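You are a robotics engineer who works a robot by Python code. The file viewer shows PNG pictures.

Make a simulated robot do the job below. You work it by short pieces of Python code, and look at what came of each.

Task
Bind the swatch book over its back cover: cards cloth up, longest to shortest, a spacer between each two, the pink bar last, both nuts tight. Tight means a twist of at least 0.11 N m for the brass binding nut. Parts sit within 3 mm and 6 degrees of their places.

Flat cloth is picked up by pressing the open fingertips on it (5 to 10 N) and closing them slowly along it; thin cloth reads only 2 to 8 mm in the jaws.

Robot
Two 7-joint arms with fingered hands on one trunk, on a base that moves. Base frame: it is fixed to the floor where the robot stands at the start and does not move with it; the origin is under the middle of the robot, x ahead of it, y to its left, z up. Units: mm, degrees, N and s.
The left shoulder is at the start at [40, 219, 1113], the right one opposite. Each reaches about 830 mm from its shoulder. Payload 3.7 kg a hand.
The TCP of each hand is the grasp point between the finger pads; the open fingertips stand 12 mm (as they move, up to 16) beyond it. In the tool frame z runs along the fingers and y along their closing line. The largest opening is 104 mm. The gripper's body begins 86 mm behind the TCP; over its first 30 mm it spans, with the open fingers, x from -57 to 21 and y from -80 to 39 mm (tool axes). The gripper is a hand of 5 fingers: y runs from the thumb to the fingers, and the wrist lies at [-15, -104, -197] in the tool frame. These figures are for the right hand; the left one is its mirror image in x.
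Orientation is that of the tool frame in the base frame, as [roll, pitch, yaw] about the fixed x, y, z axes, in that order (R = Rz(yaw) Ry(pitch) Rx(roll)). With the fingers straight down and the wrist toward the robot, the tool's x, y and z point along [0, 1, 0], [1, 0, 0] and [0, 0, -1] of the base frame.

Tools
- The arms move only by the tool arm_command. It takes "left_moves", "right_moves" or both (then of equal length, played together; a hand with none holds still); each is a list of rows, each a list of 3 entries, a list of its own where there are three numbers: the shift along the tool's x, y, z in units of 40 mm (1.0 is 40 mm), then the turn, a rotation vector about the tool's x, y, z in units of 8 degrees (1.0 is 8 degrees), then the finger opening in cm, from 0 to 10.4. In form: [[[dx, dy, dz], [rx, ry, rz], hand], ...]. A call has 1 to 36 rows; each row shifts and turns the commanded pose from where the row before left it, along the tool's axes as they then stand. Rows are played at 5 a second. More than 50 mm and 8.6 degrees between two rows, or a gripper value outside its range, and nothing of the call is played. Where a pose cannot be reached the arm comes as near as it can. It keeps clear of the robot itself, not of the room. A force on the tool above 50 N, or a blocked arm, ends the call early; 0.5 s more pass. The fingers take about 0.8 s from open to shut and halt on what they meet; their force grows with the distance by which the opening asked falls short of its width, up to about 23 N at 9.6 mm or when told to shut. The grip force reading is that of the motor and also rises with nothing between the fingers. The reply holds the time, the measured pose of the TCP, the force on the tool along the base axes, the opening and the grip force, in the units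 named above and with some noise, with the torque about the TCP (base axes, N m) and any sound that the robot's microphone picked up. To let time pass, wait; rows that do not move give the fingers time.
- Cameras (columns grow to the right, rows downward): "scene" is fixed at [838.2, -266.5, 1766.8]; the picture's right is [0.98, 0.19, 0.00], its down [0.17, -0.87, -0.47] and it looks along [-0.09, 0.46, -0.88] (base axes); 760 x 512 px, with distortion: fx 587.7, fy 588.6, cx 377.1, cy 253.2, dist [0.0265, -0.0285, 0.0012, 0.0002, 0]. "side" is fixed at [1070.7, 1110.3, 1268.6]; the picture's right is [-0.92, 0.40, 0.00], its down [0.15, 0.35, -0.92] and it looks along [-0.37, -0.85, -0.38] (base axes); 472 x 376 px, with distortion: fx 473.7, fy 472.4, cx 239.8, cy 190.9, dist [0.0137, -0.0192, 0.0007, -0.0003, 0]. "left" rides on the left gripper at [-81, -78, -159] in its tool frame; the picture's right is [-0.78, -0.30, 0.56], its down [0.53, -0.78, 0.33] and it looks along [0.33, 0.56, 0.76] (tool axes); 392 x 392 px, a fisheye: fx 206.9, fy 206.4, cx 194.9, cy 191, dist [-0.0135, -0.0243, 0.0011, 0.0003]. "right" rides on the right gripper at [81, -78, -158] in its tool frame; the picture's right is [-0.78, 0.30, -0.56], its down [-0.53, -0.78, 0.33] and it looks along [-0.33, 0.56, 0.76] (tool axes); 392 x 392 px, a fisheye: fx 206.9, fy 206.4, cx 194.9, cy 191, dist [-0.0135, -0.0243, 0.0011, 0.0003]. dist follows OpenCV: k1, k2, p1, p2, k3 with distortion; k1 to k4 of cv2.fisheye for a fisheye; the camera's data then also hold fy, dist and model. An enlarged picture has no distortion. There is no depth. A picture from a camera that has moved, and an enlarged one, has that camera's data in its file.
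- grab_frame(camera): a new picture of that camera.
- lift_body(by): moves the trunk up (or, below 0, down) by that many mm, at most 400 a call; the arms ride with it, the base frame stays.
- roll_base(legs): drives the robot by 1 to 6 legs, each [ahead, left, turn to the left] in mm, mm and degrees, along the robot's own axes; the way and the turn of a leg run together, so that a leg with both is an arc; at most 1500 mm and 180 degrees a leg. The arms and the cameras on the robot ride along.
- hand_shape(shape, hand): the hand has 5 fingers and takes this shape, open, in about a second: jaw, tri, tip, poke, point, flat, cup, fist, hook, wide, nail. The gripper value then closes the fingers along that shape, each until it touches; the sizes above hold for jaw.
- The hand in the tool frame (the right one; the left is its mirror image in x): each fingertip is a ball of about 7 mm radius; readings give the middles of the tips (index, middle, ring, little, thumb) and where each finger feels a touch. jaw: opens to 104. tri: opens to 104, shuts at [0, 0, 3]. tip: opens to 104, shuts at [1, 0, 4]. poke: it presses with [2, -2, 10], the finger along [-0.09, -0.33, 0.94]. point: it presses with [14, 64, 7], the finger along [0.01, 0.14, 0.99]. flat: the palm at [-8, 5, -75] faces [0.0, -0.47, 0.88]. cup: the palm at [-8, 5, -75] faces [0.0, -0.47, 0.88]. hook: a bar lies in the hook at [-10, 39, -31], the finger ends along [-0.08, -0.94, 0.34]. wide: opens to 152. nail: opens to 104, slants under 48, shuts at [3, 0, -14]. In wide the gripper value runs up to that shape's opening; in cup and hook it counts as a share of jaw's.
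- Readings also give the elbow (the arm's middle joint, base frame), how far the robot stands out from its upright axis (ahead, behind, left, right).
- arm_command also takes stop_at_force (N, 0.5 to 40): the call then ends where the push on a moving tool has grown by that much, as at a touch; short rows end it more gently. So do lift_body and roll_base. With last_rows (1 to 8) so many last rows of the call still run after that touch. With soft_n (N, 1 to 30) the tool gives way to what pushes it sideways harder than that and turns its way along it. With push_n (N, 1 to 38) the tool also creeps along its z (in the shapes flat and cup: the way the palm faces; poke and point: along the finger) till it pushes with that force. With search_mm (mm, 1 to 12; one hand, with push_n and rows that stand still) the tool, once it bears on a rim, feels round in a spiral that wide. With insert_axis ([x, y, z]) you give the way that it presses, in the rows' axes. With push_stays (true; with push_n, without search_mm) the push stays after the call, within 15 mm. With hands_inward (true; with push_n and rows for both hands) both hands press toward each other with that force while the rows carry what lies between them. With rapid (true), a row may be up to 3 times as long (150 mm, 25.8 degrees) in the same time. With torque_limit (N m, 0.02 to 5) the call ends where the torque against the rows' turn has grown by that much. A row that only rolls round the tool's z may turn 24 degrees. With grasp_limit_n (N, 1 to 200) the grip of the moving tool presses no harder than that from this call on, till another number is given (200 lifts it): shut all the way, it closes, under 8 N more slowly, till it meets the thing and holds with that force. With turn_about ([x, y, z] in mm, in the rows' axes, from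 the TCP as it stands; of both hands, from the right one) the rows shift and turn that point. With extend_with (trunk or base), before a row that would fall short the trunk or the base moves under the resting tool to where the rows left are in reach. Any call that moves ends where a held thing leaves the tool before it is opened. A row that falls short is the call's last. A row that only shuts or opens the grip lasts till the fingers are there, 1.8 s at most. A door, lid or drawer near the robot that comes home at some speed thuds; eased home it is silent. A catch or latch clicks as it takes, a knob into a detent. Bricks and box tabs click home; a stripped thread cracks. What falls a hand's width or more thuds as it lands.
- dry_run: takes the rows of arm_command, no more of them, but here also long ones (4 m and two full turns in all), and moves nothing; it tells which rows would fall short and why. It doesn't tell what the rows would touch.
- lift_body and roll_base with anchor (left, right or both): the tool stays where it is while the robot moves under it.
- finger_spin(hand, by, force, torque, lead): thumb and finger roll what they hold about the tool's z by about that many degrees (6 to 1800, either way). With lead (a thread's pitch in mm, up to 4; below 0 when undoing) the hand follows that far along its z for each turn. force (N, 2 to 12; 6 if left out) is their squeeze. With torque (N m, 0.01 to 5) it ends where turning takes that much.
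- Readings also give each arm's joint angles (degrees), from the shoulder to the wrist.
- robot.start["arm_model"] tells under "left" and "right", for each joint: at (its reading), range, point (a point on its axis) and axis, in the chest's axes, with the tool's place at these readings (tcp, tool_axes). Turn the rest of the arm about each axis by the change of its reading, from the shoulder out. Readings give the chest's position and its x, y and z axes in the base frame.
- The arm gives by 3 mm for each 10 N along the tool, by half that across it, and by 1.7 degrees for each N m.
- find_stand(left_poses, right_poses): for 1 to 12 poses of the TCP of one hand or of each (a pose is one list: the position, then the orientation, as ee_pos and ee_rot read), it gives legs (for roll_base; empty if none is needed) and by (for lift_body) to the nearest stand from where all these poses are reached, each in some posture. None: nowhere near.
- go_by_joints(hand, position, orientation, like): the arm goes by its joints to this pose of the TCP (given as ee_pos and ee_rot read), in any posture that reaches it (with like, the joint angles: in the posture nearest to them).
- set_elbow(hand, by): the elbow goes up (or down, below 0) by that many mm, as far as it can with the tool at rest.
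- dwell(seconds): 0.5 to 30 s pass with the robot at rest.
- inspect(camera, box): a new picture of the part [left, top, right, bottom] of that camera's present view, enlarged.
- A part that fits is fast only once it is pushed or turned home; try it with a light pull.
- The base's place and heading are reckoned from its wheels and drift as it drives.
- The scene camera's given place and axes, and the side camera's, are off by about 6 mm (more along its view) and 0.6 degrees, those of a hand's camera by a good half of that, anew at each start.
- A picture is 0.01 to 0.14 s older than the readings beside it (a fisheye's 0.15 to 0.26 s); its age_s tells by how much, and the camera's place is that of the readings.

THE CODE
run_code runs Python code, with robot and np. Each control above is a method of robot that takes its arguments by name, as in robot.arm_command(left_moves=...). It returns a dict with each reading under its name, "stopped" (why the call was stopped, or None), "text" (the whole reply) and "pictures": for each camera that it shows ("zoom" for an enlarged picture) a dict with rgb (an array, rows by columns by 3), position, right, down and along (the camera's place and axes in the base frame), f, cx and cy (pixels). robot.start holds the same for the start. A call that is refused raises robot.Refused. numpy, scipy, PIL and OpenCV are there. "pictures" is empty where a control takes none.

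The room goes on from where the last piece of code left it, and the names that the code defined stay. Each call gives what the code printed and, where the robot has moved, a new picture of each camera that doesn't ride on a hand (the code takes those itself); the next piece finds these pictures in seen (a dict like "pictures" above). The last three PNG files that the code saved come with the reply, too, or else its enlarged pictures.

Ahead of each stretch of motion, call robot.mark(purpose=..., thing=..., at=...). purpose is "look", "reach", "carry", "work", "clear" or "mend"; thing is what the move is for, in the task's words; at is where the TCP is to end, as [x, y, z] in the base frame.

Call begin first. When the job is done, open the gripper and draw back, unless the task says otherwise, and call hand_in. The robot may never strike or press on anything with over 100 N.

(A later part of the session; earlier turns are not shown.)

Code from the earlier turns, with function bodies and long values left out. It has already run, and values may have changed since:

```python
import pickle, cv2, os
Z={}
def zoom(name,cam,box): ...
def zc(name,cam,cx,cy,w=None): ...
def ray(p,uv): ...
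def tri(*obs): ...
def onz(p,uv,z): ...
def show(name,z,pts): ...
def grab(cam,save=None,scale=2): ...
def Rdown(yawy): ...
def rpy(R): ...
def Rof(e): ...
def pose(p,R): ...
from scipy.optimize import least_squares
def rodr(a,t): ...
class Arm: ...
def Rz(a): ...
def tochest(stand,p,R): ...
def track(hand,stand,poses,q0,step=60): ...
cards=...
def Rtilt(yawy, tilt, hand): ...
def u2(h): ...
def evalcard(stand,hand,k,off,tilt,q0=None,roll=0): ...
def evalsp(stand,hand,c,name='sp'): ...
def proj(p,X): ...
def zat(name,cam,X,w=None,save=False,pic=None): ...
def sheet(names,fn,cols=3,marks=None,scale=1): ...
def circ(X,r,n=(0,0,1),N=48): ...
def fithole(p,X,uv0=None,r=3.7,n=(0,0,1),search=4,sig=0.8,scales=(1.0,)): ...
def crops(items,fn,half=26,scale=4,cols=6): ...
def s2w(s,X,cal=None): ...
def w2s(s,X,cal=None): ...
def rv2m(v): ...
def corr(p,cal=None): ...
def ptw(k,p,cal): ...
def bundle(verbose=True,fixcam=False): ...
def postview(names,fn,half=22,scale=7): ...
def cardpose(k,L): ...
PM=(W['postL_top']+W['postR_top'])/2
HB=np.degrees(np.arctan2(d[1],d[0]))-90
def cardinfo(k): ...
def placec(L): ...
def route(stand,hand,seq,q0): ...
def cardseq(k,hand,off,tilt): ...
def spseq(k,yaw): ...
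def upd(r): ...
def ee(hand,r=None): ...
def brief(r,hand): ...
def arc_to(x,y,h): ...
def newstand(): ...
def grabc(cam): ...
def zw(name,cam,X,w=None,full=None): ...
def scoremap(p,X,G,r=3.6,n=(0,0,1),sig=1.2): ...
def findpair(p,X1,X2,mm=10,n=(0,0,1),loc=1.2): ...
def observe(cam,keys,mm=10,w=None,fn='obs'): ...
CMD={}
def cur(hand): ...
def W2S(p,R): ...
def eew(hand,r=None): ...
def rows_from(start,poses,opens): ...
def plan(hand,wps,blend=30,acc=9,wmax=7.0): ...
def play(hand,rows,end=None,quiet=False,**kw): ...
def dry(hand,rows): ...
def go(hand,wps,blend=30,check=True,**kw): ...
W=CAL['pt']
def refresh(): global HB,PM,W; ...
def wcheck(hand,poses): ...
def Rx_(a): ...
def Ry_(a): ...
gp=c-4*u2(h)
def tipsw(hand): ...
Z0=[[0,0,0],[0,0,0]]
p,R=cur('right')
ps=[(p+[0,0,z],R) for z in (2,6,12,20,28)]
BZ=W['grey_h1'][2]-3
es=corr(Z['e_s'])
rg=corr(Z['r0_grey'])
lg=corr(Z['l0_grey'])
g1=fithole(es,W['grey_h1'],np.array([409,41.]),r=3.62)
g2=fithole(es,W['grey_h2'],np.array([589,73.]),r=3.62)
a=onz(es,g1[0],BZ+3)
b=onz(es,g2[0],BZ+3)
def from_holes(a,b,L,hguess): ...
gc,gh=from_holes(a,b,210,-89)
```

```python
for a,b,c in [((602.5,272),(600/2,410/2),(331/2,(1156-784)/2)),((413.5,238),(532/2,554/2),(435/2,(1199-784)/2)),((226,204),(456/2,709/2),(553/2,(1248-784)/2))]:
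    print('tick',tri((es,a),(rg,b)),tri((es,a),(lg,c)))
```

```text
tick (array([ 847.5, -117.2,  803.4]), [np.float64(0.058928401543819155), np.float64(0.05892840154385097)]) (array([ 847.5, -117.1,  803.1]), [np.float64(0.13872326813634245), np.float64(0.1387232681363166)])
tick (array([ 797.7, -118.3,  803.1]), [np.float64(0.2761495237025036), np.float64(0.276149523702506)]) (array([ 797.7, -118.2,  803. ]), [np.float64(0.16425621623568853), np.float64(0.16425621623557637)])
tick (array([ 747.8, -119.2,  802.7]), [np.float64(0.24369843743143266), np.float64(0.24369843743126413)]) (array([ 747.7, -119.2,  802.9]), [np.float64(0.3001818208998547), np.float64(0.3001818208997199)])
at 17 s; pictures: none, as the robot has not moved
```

```python
CMD.pop('right',None)
Rg=Rdown(gh+90)@Rx_(-0.8)
ps=[W2S(np.array([x,y,z]),Rg) for x,y,z in [(810,25,835),(810,25,829),(806,-20,829),(800,-87,829),(800,-118,835),(800,-118,818),(800,-118,860),(790,-60,905),(780,20,915)]]
print(wcheck('right',ps))
dry('right',rows_from(cur('right'),ps,[5]*len(ps)))
```

```text
wrist dist 307..415 ik err 0.0 qmin [  44.  126. -113.  102.   48.  -58.   22.] qmax [106. 139. -78. 127.  93. -14.  65.]
True
dry 9 every row is in reach
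right fingertips at the last pose, as now bent (base frame): [[823.0, 40.0, 912.0], [823.0, 23.0, 912.0], [775.0, 5.0, 972.0], [774.0, -6.0, 978.0], [742.0, 29.0, 912.0]]
at 17 s; pictures: scene, side
```

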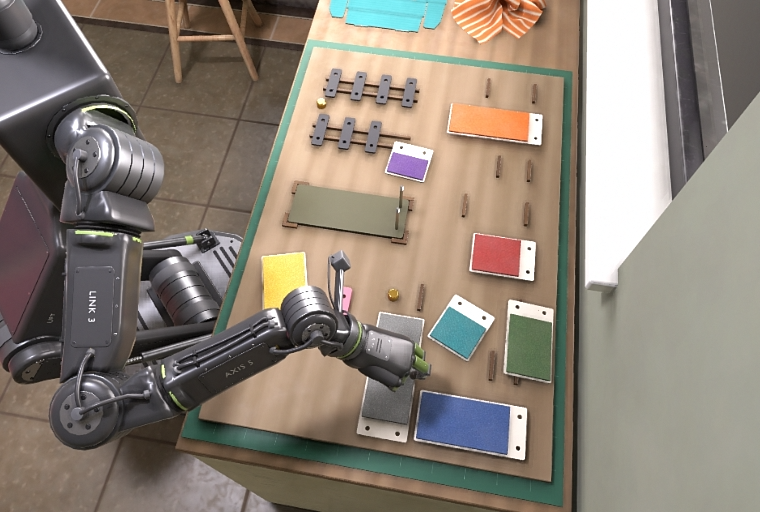

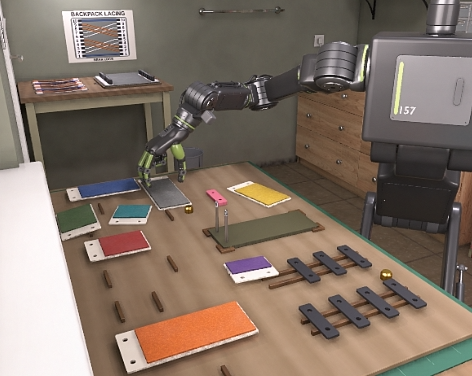

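```python
robot.mark(purpose='work',thing='grey card: slide it over the edge of the board to grip it',at=w2s(1,[800,-82,829]).tolist())
r=go('right',[([gc[0],29,831.5],Rg,4.6,8)],quiet=True)
rows,poses=plan('right',[([gc[0]-10,29-111,831.5],Rg,None,12)])
r=play('right',[Z0+[4.6]]*4+rows,push_n=3)
def gethole_pair(cam,X1,X2,mm=8,name='t',n=(0,0,1),w=None):
    p=corr(zw(name,cam,(np.array(X1)+X2)/2,w=w)); return p,findpair(p,X1,X2,mm,n=n)
X1=a+[-10,-111,0]; X2=b+[-10,-111,0]
p,f=gethole_pair('scene',X1,X2,mm=14)
a2,b2=[onz(p,x[0],BZ+3) for x in f]; print(a2,b2,np.linalg.norm(a2-b2),[round(x[2],2) for x in f]); print(from_holes(a2,b2,210,-89))
zw('t2','side',[800,-90,820]); sheet(['t','t2'],'t',marks={'t':[x[0] for x in f]})
```

```text
t=21.7 stopped=None pos=[803.9, -71.4, 828.1] rot=[179.0, -0.2, 92.2] F=[0.0, 0.3, -1.6] T=[0.01, 0.0, -0.03] w=47.0 ff=0.0
    right_fingertips: [[8.4, 30.2, 4.0], [-9.4, 30.4, 3.8], [-24.6, -6.1, -54.8], [-35.6, -8.3, -61.9], [-0.7, -31.4, 3.2]]
    right_joint angles: [112.3, 141.0, -107.7, 108.5, 61.9, -55.9, 18.0]
    right_elbow: [410.5, -161.4, 1017.2]
    right joints allow a turn about the tool's z of: [150.0, -180.0]
    world [797.8 -81.3 828.1] miss None
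Traceback (most recent call last):
  File "code40", line 8, in <module>
    X1=a+[-10,-111,0]; X2=b+[-10,-111,0]
       ~^~~~~~~~~~~~~
TypeError: can only concatenate tuple (not "list") to tuple
at 22 s; pictures: scene, side
```

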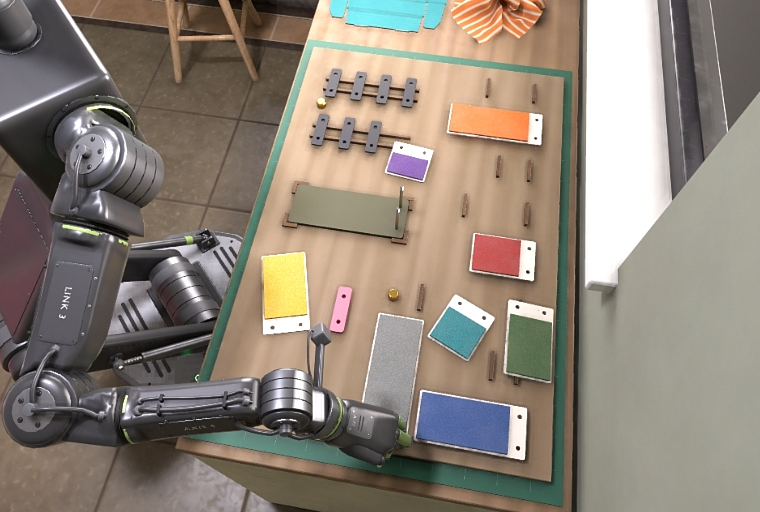

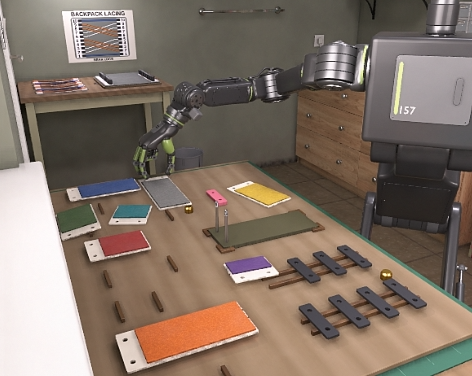

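```python
print(r['text'])
zw('t','scene',[810,80,815],w=150); zw('t2','side',[805,-50,820]); zw('t3','right',[800,-60,815],w=150); sheet(['t','t2','t3'],'t')
rr=upd(robot.dwell(seconds=0.5)); brief(rr,'right')
```

```text
clock: 21.7
left_ee_pos: [287.4, 838.3, 1127.6]
left_ee_rot: [-180.0, 0.0, 137.3]
left_force: [-0.3, -0.3, 0.0]
left_ft_torque: [0.02, -0.01, 0.01]
left_grip_width: 103.5
left_finger_force: 0.1
left_shape: jaw
left_fingertips: [[-5.8, 57.7, 2.8], [10.2, 58.9, 3.9], [28.4, 60.7, -0.3], [43.0, 56.9, -18.6], [0.4, -59.5, 2.0]]
left_joint angles: [82.1, 56.4, -34.3, 102.5, 69.9, -109.4, 31.0]
left_elbow: [13.4, 752.7, 1103.8]
right_ee_pos: [803.9, -71.4, 828.1]
right_ee_rot: [179.0, -0.2, 92.2]
right_force: [0.0, 0.3, -1.6]
right_ft_torque: [0.01, 0.0, -0.03]
right_grip_width: 47.0
right_finger_force: 0.0
right_shape: tri
right_fingertips: [[8.4, 30.2, 4.0], [-9.4, 30.4, 3.8], [-24.6, -6.1, -54.8], [-35.6, -8.3, -61.9], [-0.7, -31.4, 3.2]]
right_joint angles: [112.3, 141.0, -107.7, 108.5, 61.9, -55.9, 18.0]
right_elbow: [410.5, -161.4, 1017.2]
right joints allow a turn about the tool's z of: [150.0, -180.0]
trunk travel left (down, up): [-350.0, 121.0]
robot x, y, heading: [212.3, 260.6, 47.3]
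stands out: [549.0, 375.0, 555.0, 722.0]
chest position: [212.4, 262.8, 1113.6]
chest axes: [[0.6778, 0.7353, 0.0005], [-0.7353, 0.6778, 0.0006], [0.0001, -0.0008, 1.0]]
t=22.2 stopped=None pos=[804.0, -71.0, 828.3] rot=[179.0, -0.2, 92.2] F=[-0.4, 1.1, 1.0] T=[-0.02, 0.0, 0.02] w=46.5 ff=0.1
    right_mean force: [0.31, -0.01, 0.01]
    right_fingertips: [[9.4, 29.8, 4.4], [-9.4, 30.4, 3.8], [-24.6, -6.1, -54.8], [-35.6, -8.3, -61.9], [-0.7, -31.4, 3.2]]
    right_joint angles: [112.3, 141.0, -107.7, 108.6, 61.8, -56.0, 18.1]
    right_elbow: [410.5, -161.4, 1017.2]
at 22 s; pictures: scene, side
```

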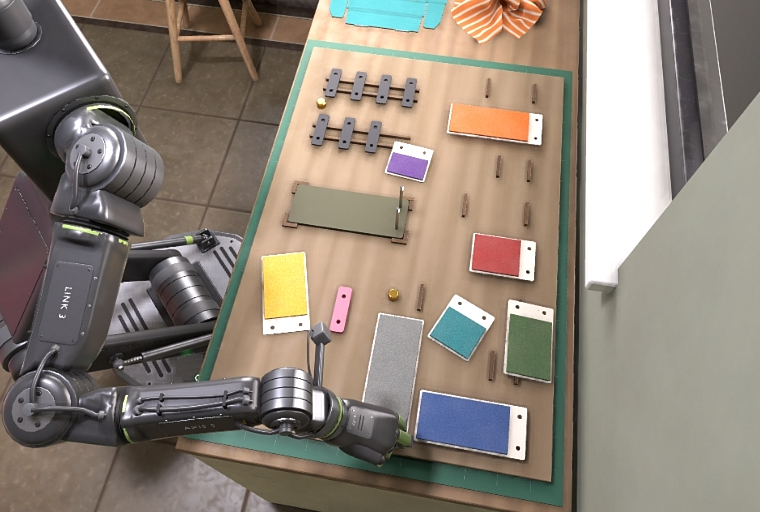

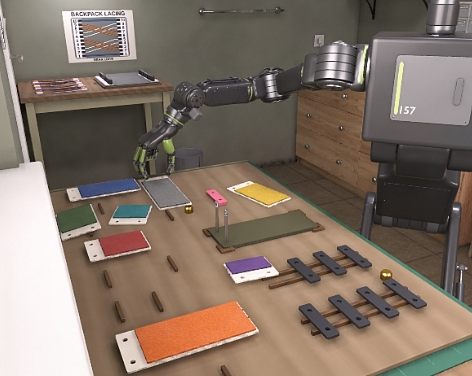

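View /workdir/runs/start0/t.png

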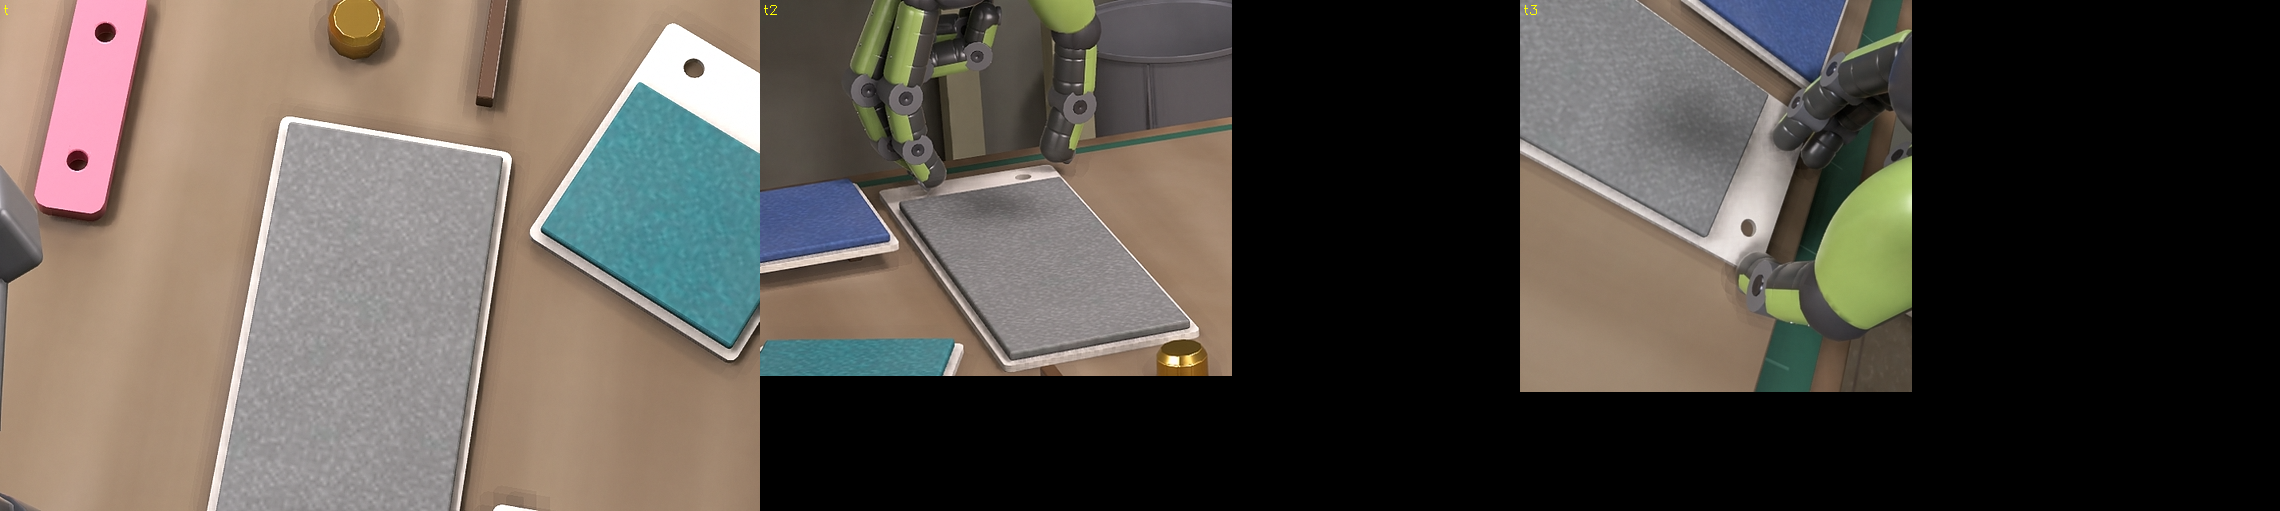

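```python
pt=corr(Z['t']); A=onz(pt,(281,115),BZ+3); B=onz(pt,(513.5,153),BZ+3); C=onz(pt,(207,510),BZ+3); D=onz(pt,(465,510),BZ+3); print(A,B,C,D)
p3=corr(Z['t3']); f=fithole(p3,np.array([787,-74,BZ+3]),np.array([228,228.]),r=3.62); H1=onz(p3,f[0],BZ+3); print(H1)
E=(A+B)/2
# heading from the free end's middle and hole 1
v=H1[:2]-E[:2]; gh=np.degrees(np.arctan2(v[1],v[0]))+np.degrees(np.arctan2(24,197)); gc=E[:2]+105*u2(gh); print(np.linalg.norm(v),gc,gh)
```

```text
[767.6 124.2 815.1] [848.1 125.5 815.1] [770.  -14.5 815.1] [851.5   1.2 815.1]
[785.2 -74.9 815.1]
200.9858625093039 [808.7  19.9] -89.50881025471152
at 22 s; pictures: none, as the robot has not moved
```

```python
robot.mark(purpose='mend',thing='grey card: pinch its edges and slide it over the edge of the board',at=w2s(1,[790,-83,823]).tolist())
gc=np.array([808.8,19.5]); gh=-89.4; Rg=Rdown(gh+90)@Rx_(-1.2); CMD.pop('right',None)
r=go('right',[([801,-60,845],Rg,5.5,20),([gc[0],27,845],Rg,9.4,25),([gc[0],27,825],Rg,9.4,10)],blend=15)
print(tipsw('right')-[0,0,BZ])
r=play('right',[Z0+[9.4]]*2+[Z0+[7.0]]*3,push_n=3,grasp_limit_n=4)
print(tipsw('right')-[0,0,BZ])
```

```text
t=24.3 stopped=None pos=[812.9, 38.5, 824.1] rot=[179.0, 0.4, 91.8] F=[0.2, 0.3, 0.6] T=[0.01, -0.01, 0.02] w=93.4 ff=0.1
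    right_fingertips: [[8.9, 54.6, 3.9], [-8.7, 55.0, 4.6], [-24.6, -6.1, -54.8], [-35.6, -8.3, -61.9], [0.1, -55.0, 3.1]]
    right_joint angles: [116.6, 131.4, -117.9, 119.5, 46.3, -63.1, 43.1]
    right_elbow: [468.5, -150.7, 1017.5]
    right joints allow a turn about the tool's z of: [130.0, -200.0]
    world [809.3  28.4 824.1] miss (array([ 0.4,  1.4, -0.9]), [-0.41, 0.19, -0.09])
[[863.8  37.7   9. ]
 [864.4  20.1   8.5]
 [802.4   4.1  66.9]
 [800.2  -6.9  74. ]
 [754.3  27.9   8. ]]
t=26.4 stopped=None pos=[812.9, 37.2, 822.6] rot=[179.0, 0.4, 91.9] F=[-1.2, 0.2, 2.9] T=[0.02, 0.08, 0.01] w=69.8 ff=1.6
    right_mean force: [-0.61, -0.19, 2.23]
    right_fingertips: [[9.2, 42.2, 3.5], [-9.4, 43.1, 4.0], [-25.1, -6.1, -60.8], [-36.6, -7.1, -68.3], [0.4, -42.7, 3.1]]
    right_touch: [[8.6, 37.6, 6.7], [-9.1, 38.0, 7.4], -, -, [0.5, -42.9, 9.0]]
    right_joint angles: [116.5, 131.3, -118.1, 119.3, 46.2, -62.7, 43.0]
    right_elbow: [468.5, -150.7, 1017.5]
    right joints allow a turn about the tool's z of: [130.0, -200.0]
    world [809.2  27.1 822.6] miss None
[[851.4  36.7   7.7]
 [852.5  18.1   7.4]
 [802.3   2.3  71.4]
 [801.3  -9.2  79. ]
 [766.6  27.    6.7]]
at 26 s; pictures: scene, side
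```

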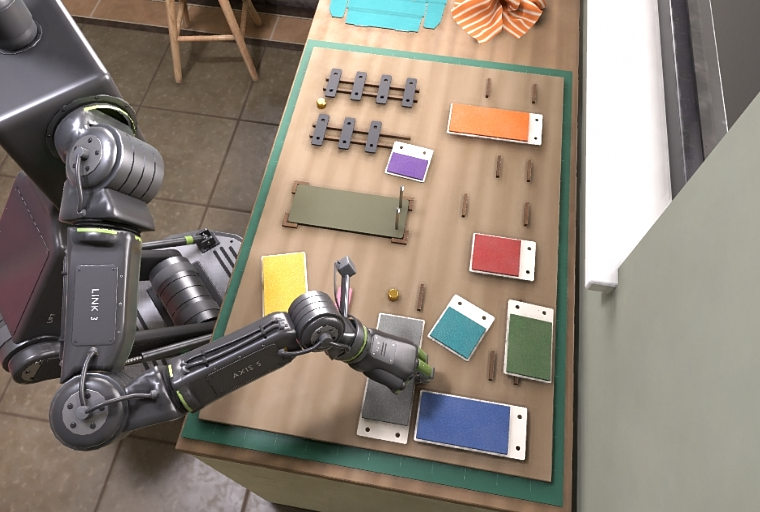

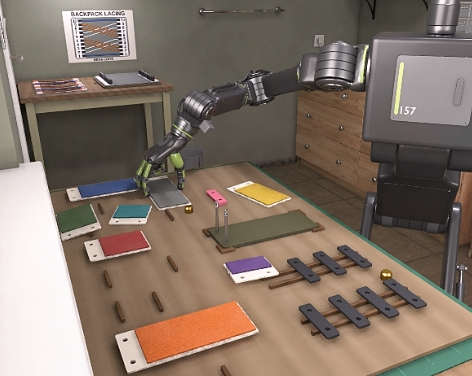

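```python
g=eew('right')[0]
zw('t','side',[*g[:2],818],w=50); zw('t2','right',[*(g[:2]+[42,0]),BZ+5],w=60); zw('t3','right',[*(g[:2]-[44,0]),BZ+5],w=60); zw('t4','scene',[*(g[:2]+[30,0]),818],w=100)
def overlay(n,pts,col=(255,0,0)):
    im=np.ascontiguousarray(Z[n]['rgb']).copy()
    for q in proj(corr(Z[n]),pts): cv2.circle(im,(int(round(q[0])),int(round(q[1]))),1,col,-1)
    Z[n]['rgb']=im
def sphere(n,c,r): return circ(c,r,n=np.array(c)-corr(Z[n])['position'],N=24)
for n in ('t','t2','t3','t4'):
    for i in (0,1,4): overlay(n,sphere(n,tipsw('right')[i],7))
    for s in (-40,40): overlay(n,[[*(gc+s*u2(gh+90)+t*u2(gh)),BZ+3] for t in range(-105,106,5)],(0,0,255))
sheet(['t','t2','t3','t4'],'t',cols=2,scale=1.5)
```

```text
at 26 s; pictures: none, as the robot has not moved
```

View /workdir/runs/start0/t.png

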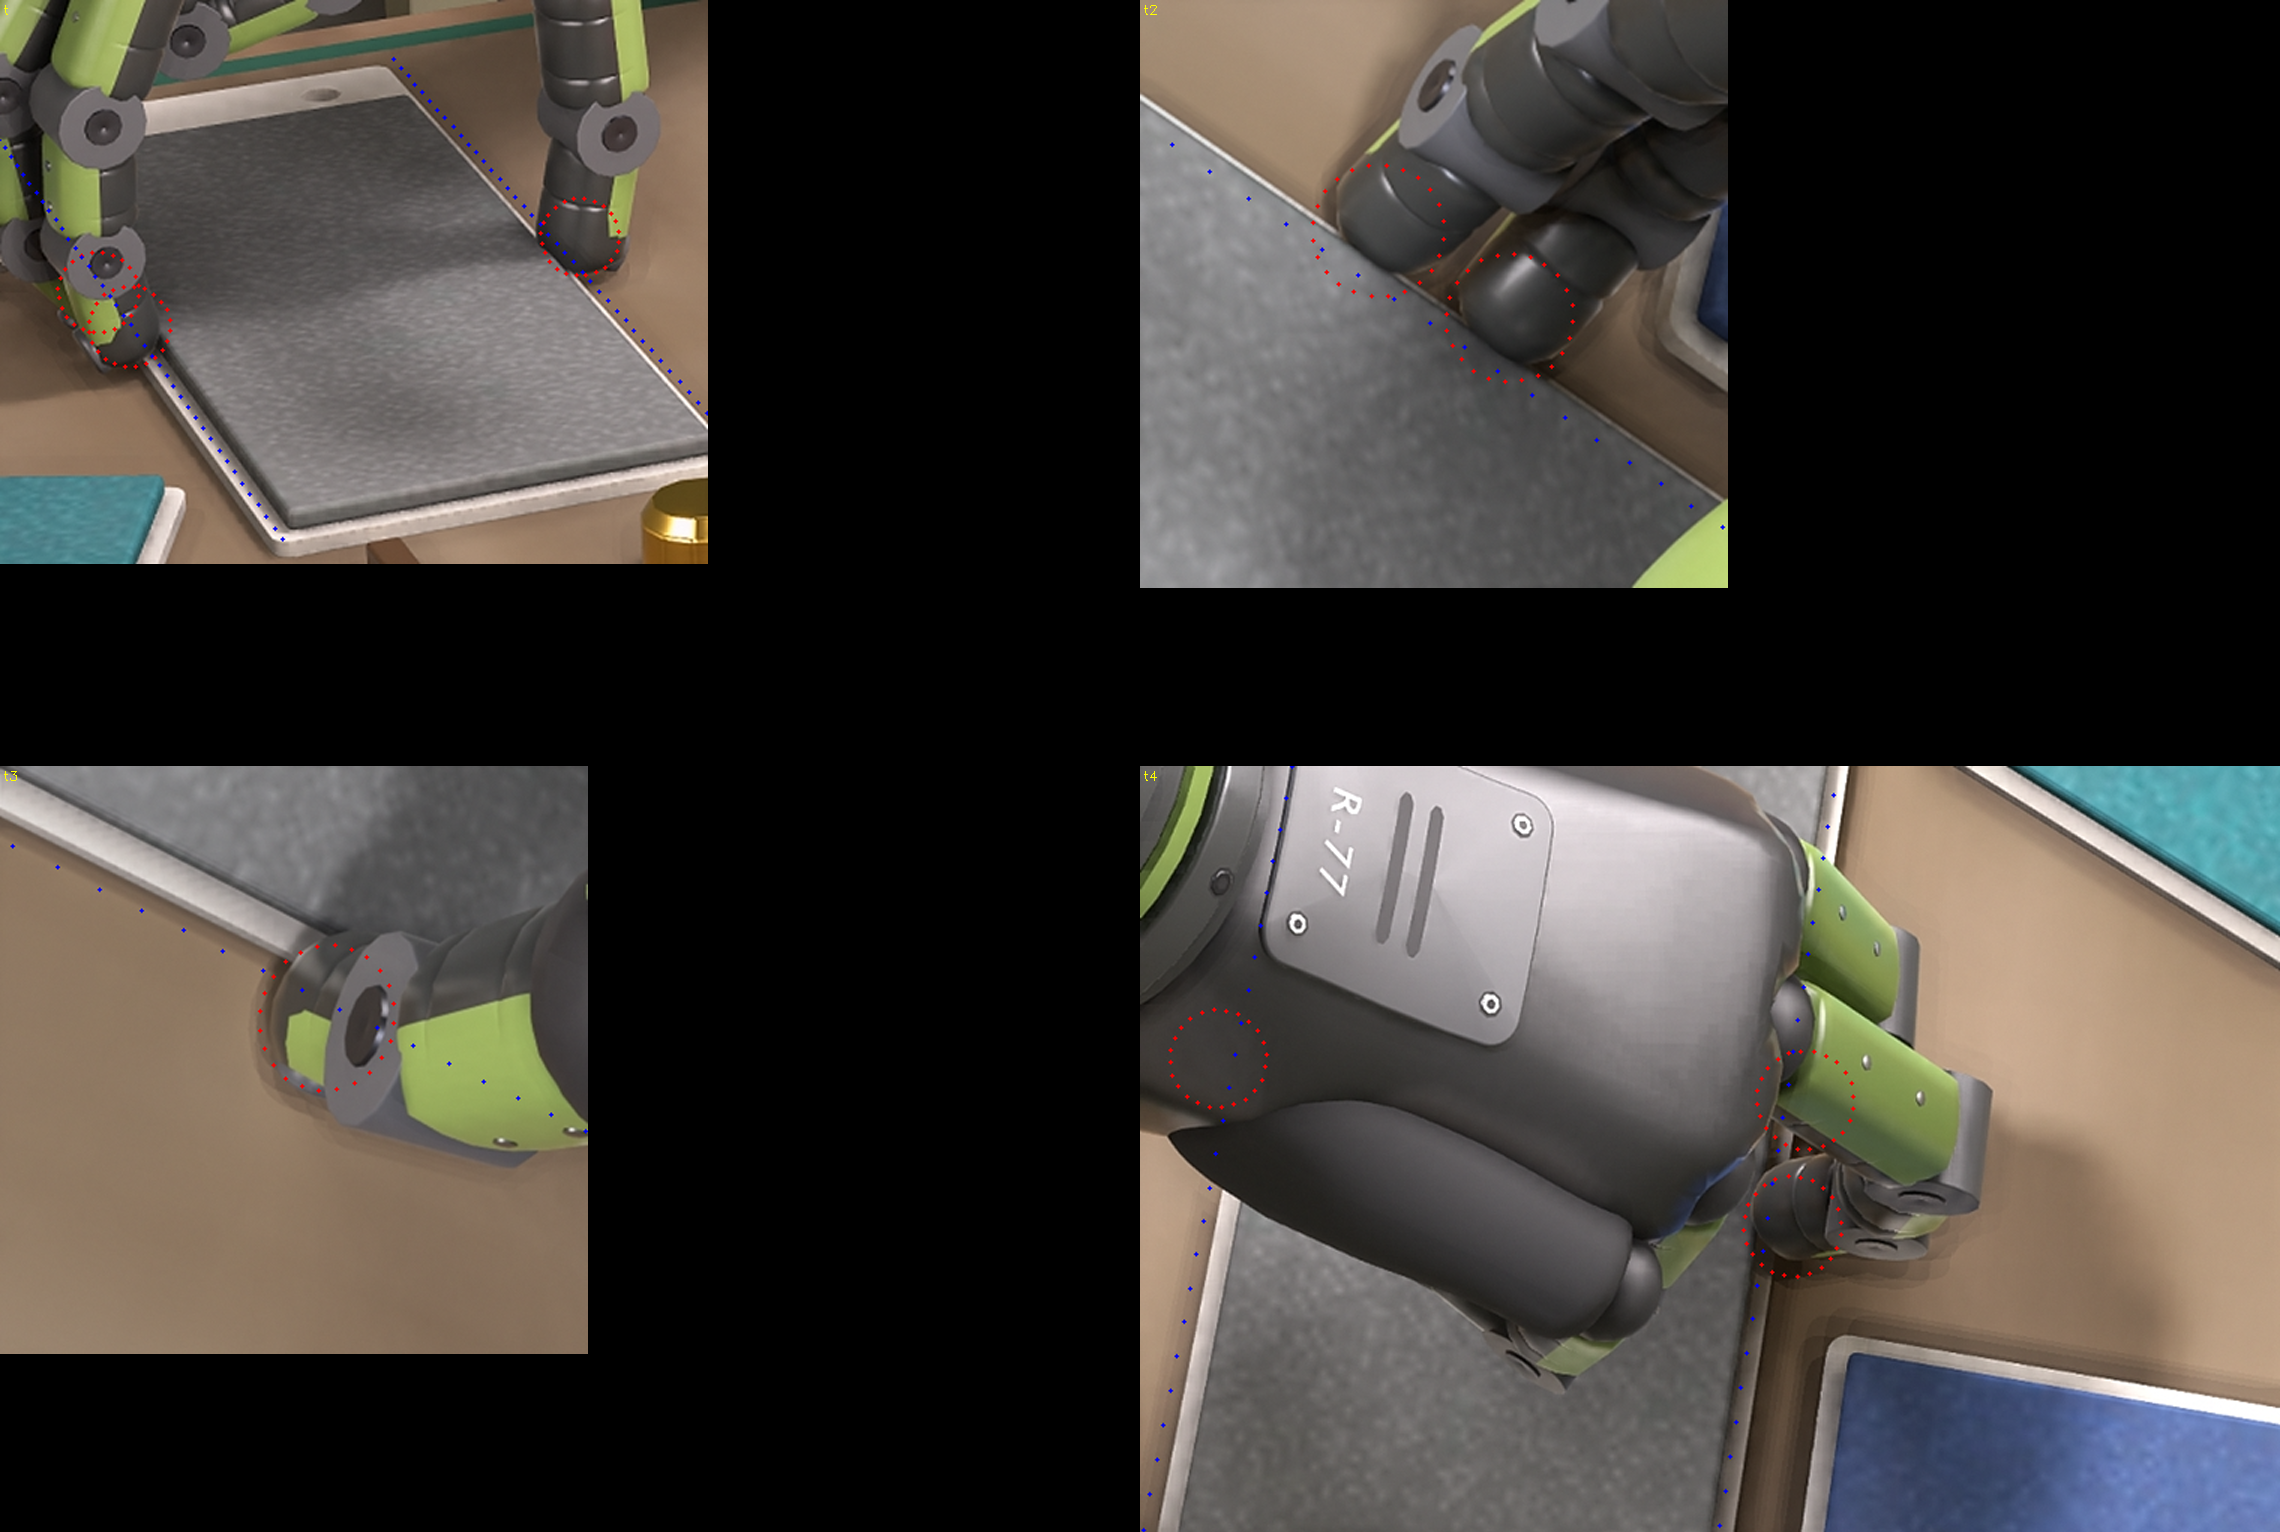

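```python
g,Rn=eew('right')
rows,poses=plan('right',[([g[0]-20,g[1]-4,g[2]],Rn,6.6,8),([g[0]-20,g[1]-108,g[2]],Rn,6.6,14)],blend=12)
rows=[Z0+[6.6]]+[[x[0],x[1],6.6] for x in rows]
r=play('right',rows,push_n=2,grasp_limit_n=5)
c1=gc+[1.7-20,-108]
X1=np.r_[c1+93*u2(gh)-24*u2(gh+90),BZ+3]; X2=np.r_[c1+93*u2(gh)+24*u2(gh+90),BZ+3]
p,f=gethole_pair('scene',X1,X2,mm=12)
a2,b2=[onz(p,x[0],BZ+3) for x in f]; print(a2,b2,np.linalg.norm(a2-b2),[round(x[2],2) for x in f]); print(from_holes(a2,b2,210,-89))
zw('t2','side',[790,-90,820]); sheet(['t','t2'],'t',marks={'t':[x[0] for x in f]})
```

```text
t=29.3 stopped=None pos=[796.2, -70.7, 824.7] rot=[178.9, 0.2, 91.9] F=[0.1, 0.8, 1.2] T=[0.02, -0.02, 0.01] w=69.7 ff=5.2
    right_fingertips: [[10.0, 42.1, 4.1], [-7.9, 41.8, 3.3], [-24.9, -4.6, -63.6], [-36.5, -6.3, -68.9], [-1.2, -41.4, 2.4]]
    right_touch: [[9.7, 36.9, 5.6], [-7.8, 36.6, 5.4], -, -, [-0.5, -36.5, 5.0]]
    right_joint angles: [106.6, 141.2, -108.4, 110.3, 61.5, -51.4, 22.0]
    right_elbow: [405.0, -162.3, 1039.8]
    right joints allow a turn about the tool's z of: [150.0, -180.0]
    world [790.1 -80.4 824.7] miss None
[ 769.4 -181.3  815.1] [ 817.4 -180.1  815.1] 47.98491644071706 [np.float64(0.45), np.float64(0.5)]
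(array([791.1, -88.8]), np.float64(-88.54818779880122))
at 29 s; pictures: scene, side, t.png
```

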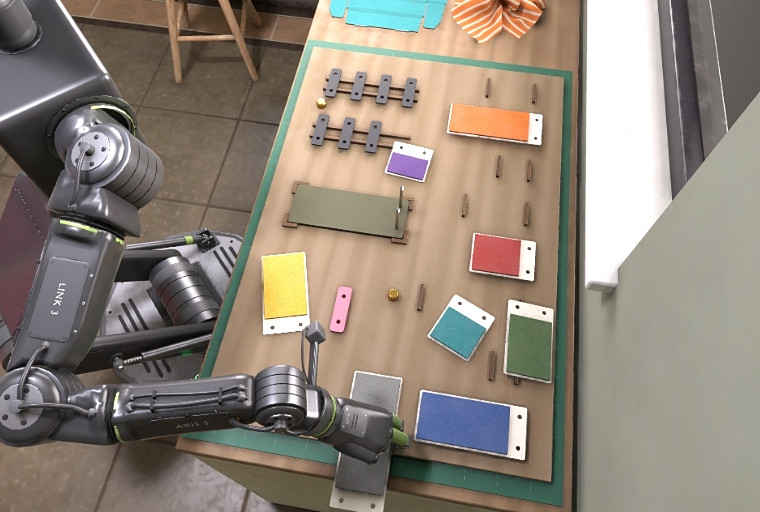

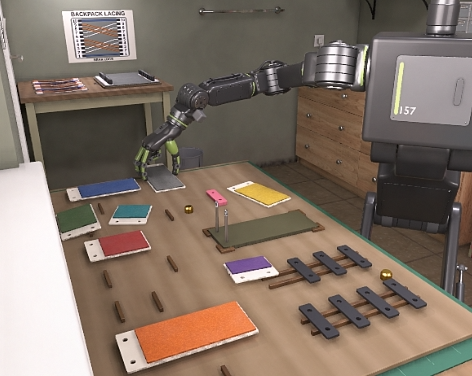

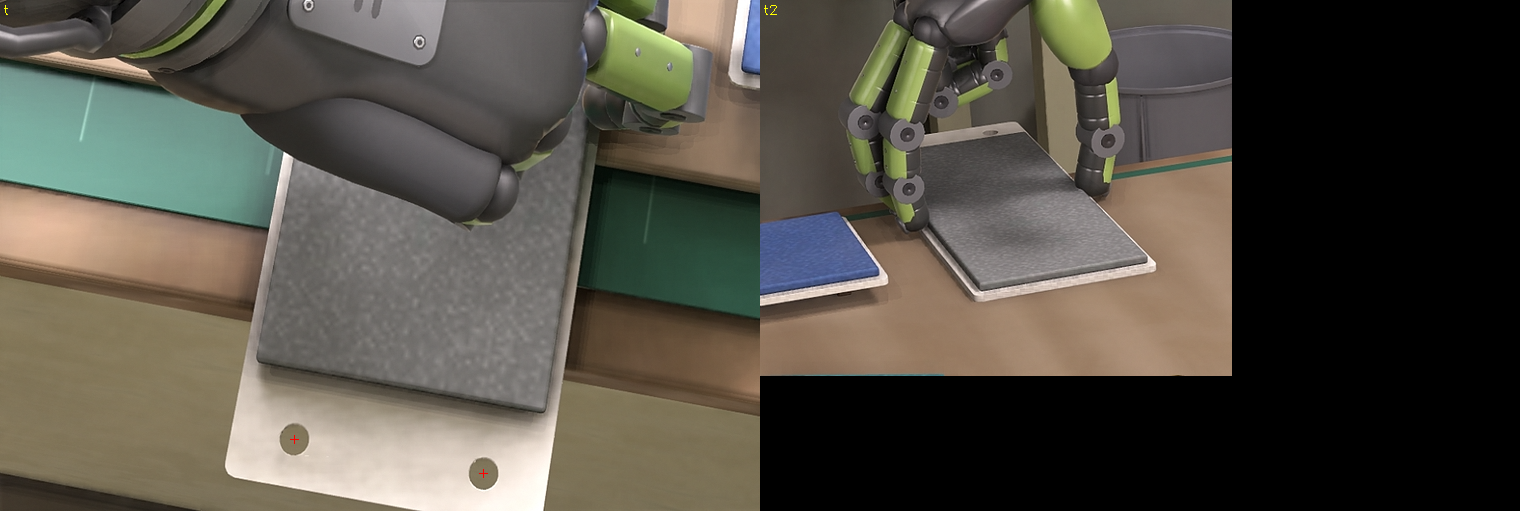

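```python
gc,gh=from_holes(a2,b2,210,-89)
gp=gc+31*u2(gh); print(gp)
robot.mark(purpose='reach',thing='grey card (longest)',at=w2s(1,[*gp,816.5]).tolist())
r=play('right',[Z0+[9.2]],quiet=True)
CMD.pop('right',None); Rg=Rdown(gh+90)@Rx_(-0.8)
r=go('right',[([*(gp-6*u2(gh)),826],Rg,9.2,14),([*gp,824],Rg,9.2,6),([*gp,816.8],Rg,9.2,5)],blend=3)
print(tipsw('right')-[0,0,BZ])
```

```text
[ 791.9 -119.8]
t=32.2 stopped=None pos=[799.3, -110.2, 815.6] rot=[179.1, -0.3, 92.9] F=[0.0, -0.3, -0.1] T=[-0.01, -0.05, 0.0] w=90.4 ff=0.1
    right_fingertips: [[8.7, 52.7, 4.1], [-8.7, 53.1, 2.3], [-25.8, -6.7, -55.6], [-36.2, -8.1, -61.8], [0.5, -54.1, 2.8]]
    right_joint angles: [105.4, 141.5, -107.8, 102.1, 70.5, -47.3, 10.1]
    right_elbow: [401.6, -161.8, 1044.5]
    right joints allow a turn about the tool's z of: [160.0, -160.0]
    world [ 792.3 -120.   815.6] miss (array([ 0.5, -0.2, -1.2]), [0.3, -0.09, 0.16])
[[ 844.8 -109.8    0.3]
 [ 845.7 -127.2    2. ]
 [ 785.5 -146.3   58.9]
 [ 784.3 -156.8   65. ]
 [ 738.3 -121.    -0.1]]
at 32 s; pictures: scene, side
```

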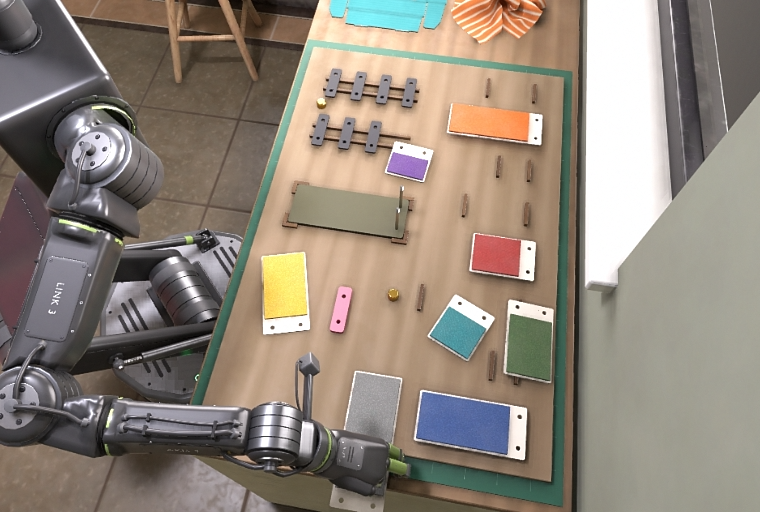

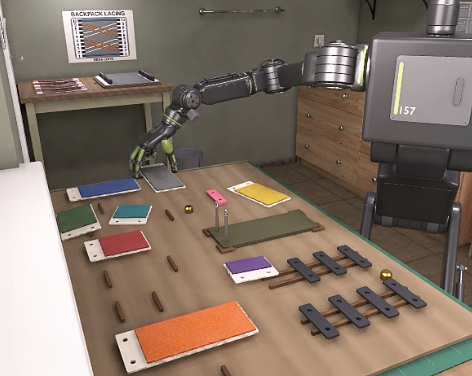

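```python
r=play('right',[Z0+[8.4],Z0+[7.6],Z0+[6.8],Z0+[6.8]],CMD.get('right'),grasp_limit_n=10)
robot.mark(purpose='carry',thing='grey card (longest)',at=w2s(1,[*(PM[:2]-62*u2(HB)),835]).tolist())
p,R=cur('right'); ps=[(p+[0,0,z],R) for z in (2,6,13,20)]
r=play('right',rows_from((p,R),ps,[6.8]*4),ps[-1])
X1=a2+[0,0,20]; X2=b2+[0,0,20]
zw('t','scene',(X1+X2)/2+[0,20,0]); zw('t2','side',[790,-90,835]); zw('t3','right',(X1+X2)/2,w=110); sheet(['t','t2','t3'],'t',cols=2)
```

```text
t=34.0 stopped=None pos=[799.3, -110.2, 815.6] rot=[179.1, -0.2, 92.9] F=[0.6, -0.4, 0.5] T=[0.0, 0.01, 0.03] w=78.4 ff=9.9
    right_mean force: [0.01, -0.02, 0.0]
    right_fingertips: [[9.1, 45.1, 4.2], [-9.1, 45.8, 4.3], [-24.6, -5.8, -66.1], [-36.8, -6.3, -69.8], [-0.1, -45.1, 4.4]]
    right_touch: [[9.9, 40.1, 3.5], [-9.6, 41.4, 3.4], -, -, [-0.1, -38.7, 1.2]]
    right_joint angles: [105.4, 141.5, -107.8, 102.1, 70.5, -47.3, 10.2]
    right_elbow: [401.6, -161.8, 1044.5]
    right joints allow a turn about the tool's z of: [160.0, -160.0]
    world [ 792.3 -120.   815.6] miss (array([ 0.5, -0.2, -1.2]), [0.2, -0.09, 0.16])
t=35.1 stopped=None pos=[798.2, -111.9, 835.5] rot=[179.0, -0.2, 92.9] F=[-0.1, 0.1, -1.1] T=[-0.05, -0.01, 0.02] w=76.9 ff=10.3
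    right_fingertips: [[9.1, 45.1, 4.2], [-9.1, 45.8, 4.3], [-24.8, -5.6, -65.2], [-37.0, -5.1, -70.7], [-0.2, -45.1, 3.8]]
    right_touch: [[8.8, 40.3, 4.4], [-8.6, 41.1, 3.8], -, -, [-0.6, -39.6, 0.7]]
    right_joint angles: [104.8, 141.7, -104.6, 103.1, 71.6, -50.0, 9.9]
    right_elbow: [400.6, -165.6, 1049.3]
    right joints allow a turn about the tool's z of: [160.0, -170.0]
    world [ 791.2 -121.7  835.5] miss (array([-0.6, -1.9, -1.3]), [0.21, -0.19, 0.16])
at 35 s; pictures: scene, side, t.png
```

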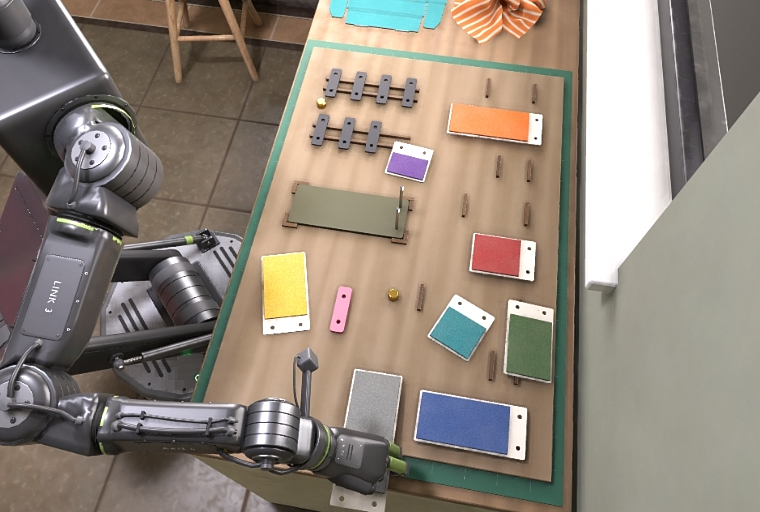

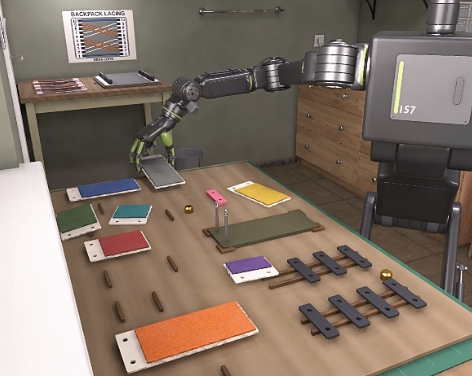

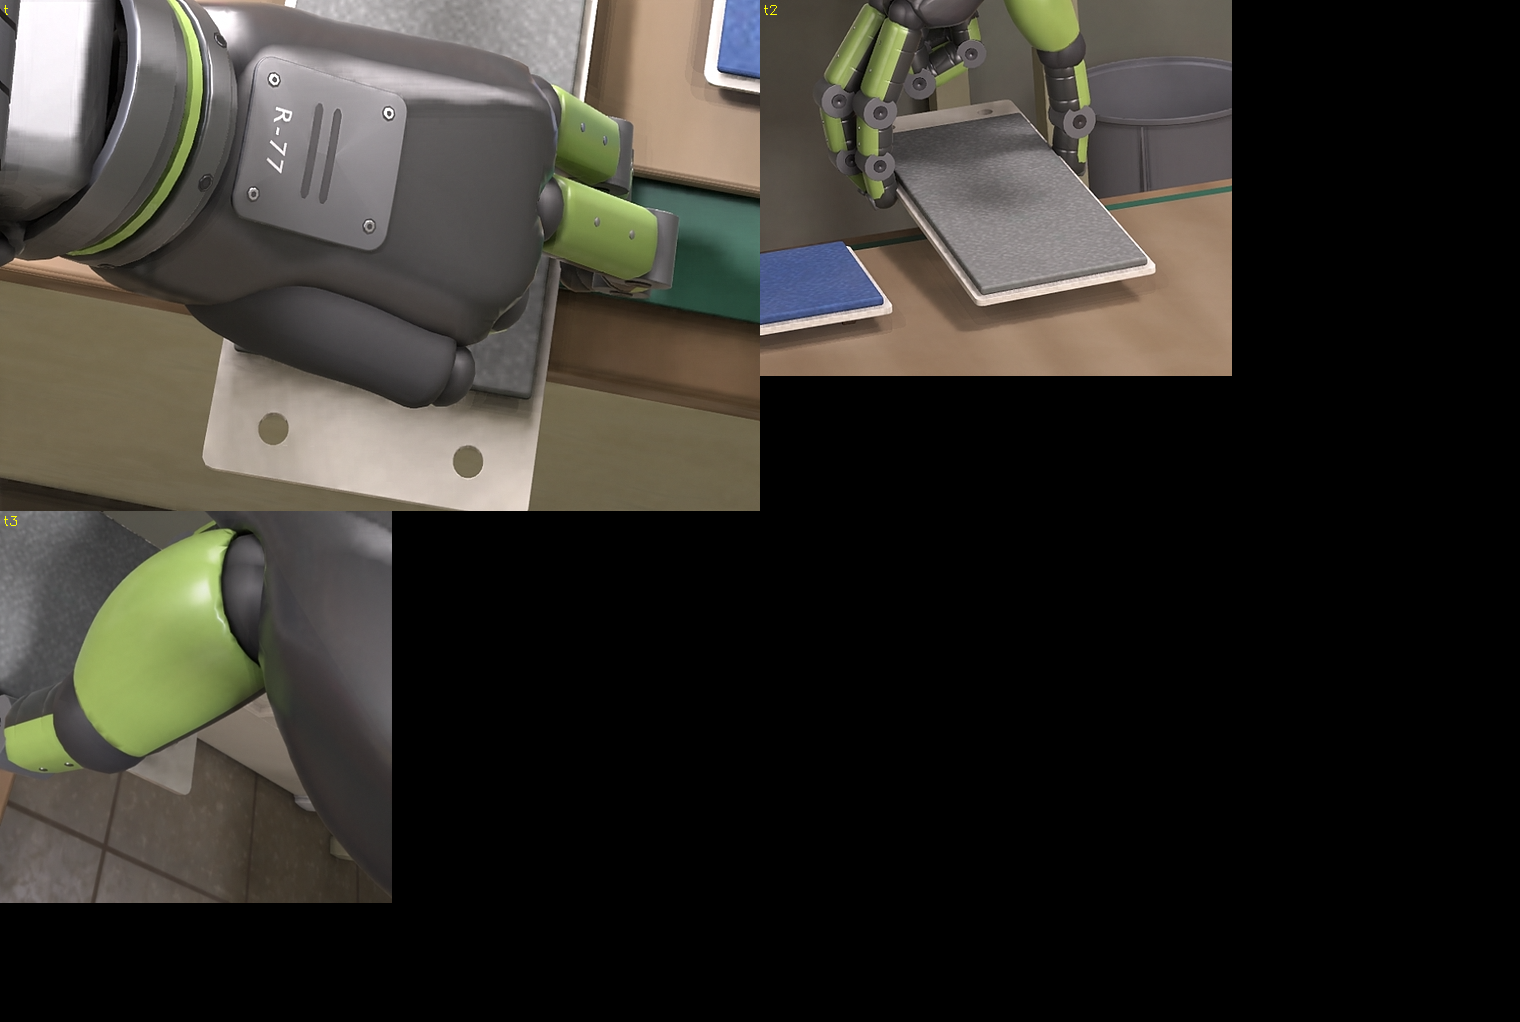

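```python
def holes_two(names,guess,n=(0,0,1),mm=4,fn=None):
    """fit both holes in each named picture; returns per view fits"""
    out={}; it=[]
    for nm in names:
        p=corr(Z[nm]); f=findpair(p,guess[0],guess[1],mm,n=n); out[nm]=f
        it+=[(f'{nm} h{j} {x[1]:.2f} q{x[2]:.2f}',p,x[0],x[3]) for j,x in enumerate(f)]
    if fn: crops(it,fn,half=26,scale=4,cols=6)
    return out
def solve_holes(fits,guess,use=None,zsig=3.0,show=True):
    """two 3D holes 48 apart from the rim fits; use: set of (name,j) to take"""
    terms=[(corr(Z[nm]),j,x[0]) for nm,f in fits.items() for j,x in enumerate(f) if ((nm,j) in use if use is not None else x[2]>0.22)]
    def res(v):
        H=v.reshape(2,3); r=[(proj(p,H[j])-uv)/0.3 for p,j,uv in terms]
        return np.r_[np.concatenate(r),(np.linalg.norm(H[0]-H[1])-48)/0.1,(H[:,2].mean()-np.mean([g[2] for g in guess]))/zsig,((H[0,2]-H[1,2])-(guess[0][2]-guess[1][2]))/1.5,(v-np.ravel(guess))/50]
    o=least_squares(res,np.ravel(guess).astype(float)); H=o.x.reshape(2,3)
    if show: print('holes',np.round(H,2).tolist(),'n',len(terms),'res px',np.round(o.fun[:2*len(terms)]*.3,1).tolist(),'sd',np.round(np.sqrt(np.diag(np.linalg.inv(o.jac.T@o.jac))),2).tolist())
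    return H
def totool(hand,X):
    p,R=eew(hand); return (np.array(X)-p)@R
G=[a2+[-1,-1.7,24],b2+[-1,-1.7,24]]
fits=holes_two(['t','t2'],G,mm=5,fn='obs')
H=solve_holes(fits,G,use={('t',0),('t',1),('t2',0)}); HT=totool('right',H); print(HT)
p2=corr(Z['t2']); 
# free-end corners in the side view, at the card's known length
from scipy.optimize import brentq
p,R=eew('right'); m=H.mean(0); ax=(H[1]-H[0])/48
for uv,s in (((976,296),1),((1156,263),-1)):
    o,d=ray(p2,(uv[0]-760,uv[1])); t=brentq(lambda t:np.linalg.norm(np.cross(o+t*d-m,ax))-196.5,1000,1330); print('corner',o+t*d,totool('right',o+t*d))
```

```text
holes [[770.37, -180.45, 837.95], [819.1, -178.98, 837.19]] n 3 res px [-4.0, -2.1, -1.6, -0.2, -11.9, 1.9] sd [0.06, 0.07, 0.15, 0.07, 0.14, 1.46]
[[-58.2 -22.4  -3. ]
 [-58.1  26.3  -1.4]]
corner [827.3  14.5 826.5] [135.1  39.7  10.2]
corner [747.5  12.1 827.6] [134.9 -40.    7.7]
at 35 s; pictures: obs.png
```

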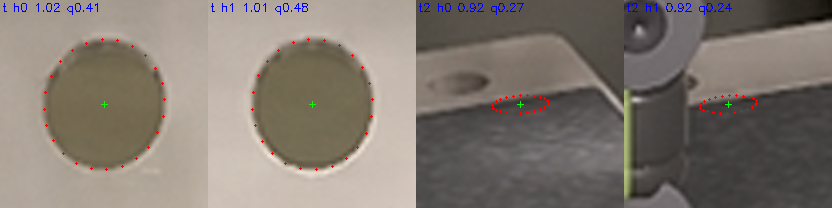

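```python
def measure(guess,n=(0,0,1),names=('t','t2'),mm=5,dz=7,fn='obs',qmin=0.24,r=3.62,drop=()):
    """first picture: free pair search; the others: along its rays"""
    p=corr(Z[names[0]]); f0=findpair(p,guess[0],guess[1],mm,n=n); fits={names[0]:f0}
    it=[(f'{names[0]} h{j} {x[1]:.2f} q{x[2]:.2f}',p,x[0],x[3]) for j,x in enumerate(f0)]
    for nm in names[1:]:
        q=corr(Z[nm]); f=[]
        for j in (0,1):
            Xs=np.array([onz(p,f0[j][0],guess[j][2]+t) for t in np.arange(-dz,dz+.01,.15)]); c=proj(q,guess[j]); sc=scoremap(q,guess[j],proj(q,Xs)-c,n=n,sig=1.0)
            X=Xs[sc.argmax()]; x=fithole(q,X,r=r,n=n,search=1.5); f.append(x); it.append((f'{nm} h{j} {x[1]:.2f} q{x[2]:.2f}',q,x[0],x[3]))
        fits[nm]=f
    if fn: crops(it,fn,half=26,scale=4,cols=6)
    use={(nm,j) for nm in fits for j in (0,1) if fits[nm][j][2]>qmin and (nm,j) not in drop}
    return solve_holes(fits,guess,use=use),fits
H,fits=measure(G,drop={('t2',1)}); HT=totool('right',H); print(HT)
m=H.mean(0); ax=(H[1]-H[0])/48; cs=[]
for uv,s in (((976,296),1),((1156,263),-1)):
    o,d=ray(p2,(uv[0]-760,uv[1])); t=brentq(lambda t:np.linalg.norm(np.cross(o+t*d-m,ax))-197.5,1000,1330); cs.append(totool('right',o+t*d)); print('corner',o+t*d,cs[-1])
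```

```text
holes [[771.7, -181.03, 841.53], [819.62, -179.32, 841.39]] n 3 res px [-0.0, 0.0, 0.1, 0.0, 0.1, 0.0] sd [0.06, 0.07, 0.15, 0.07, 0.14, 1.44]
[[-58.8 -21.   -6.6]
 [-58.4  26.9  -5.6]]
corner [828.1  18.3 828. ] [138.9  40.7   8.7]
corner [748.5  15.5 829. ] [138.3 -38.9   6.3]
at 35 s; pictures: obs.png
```

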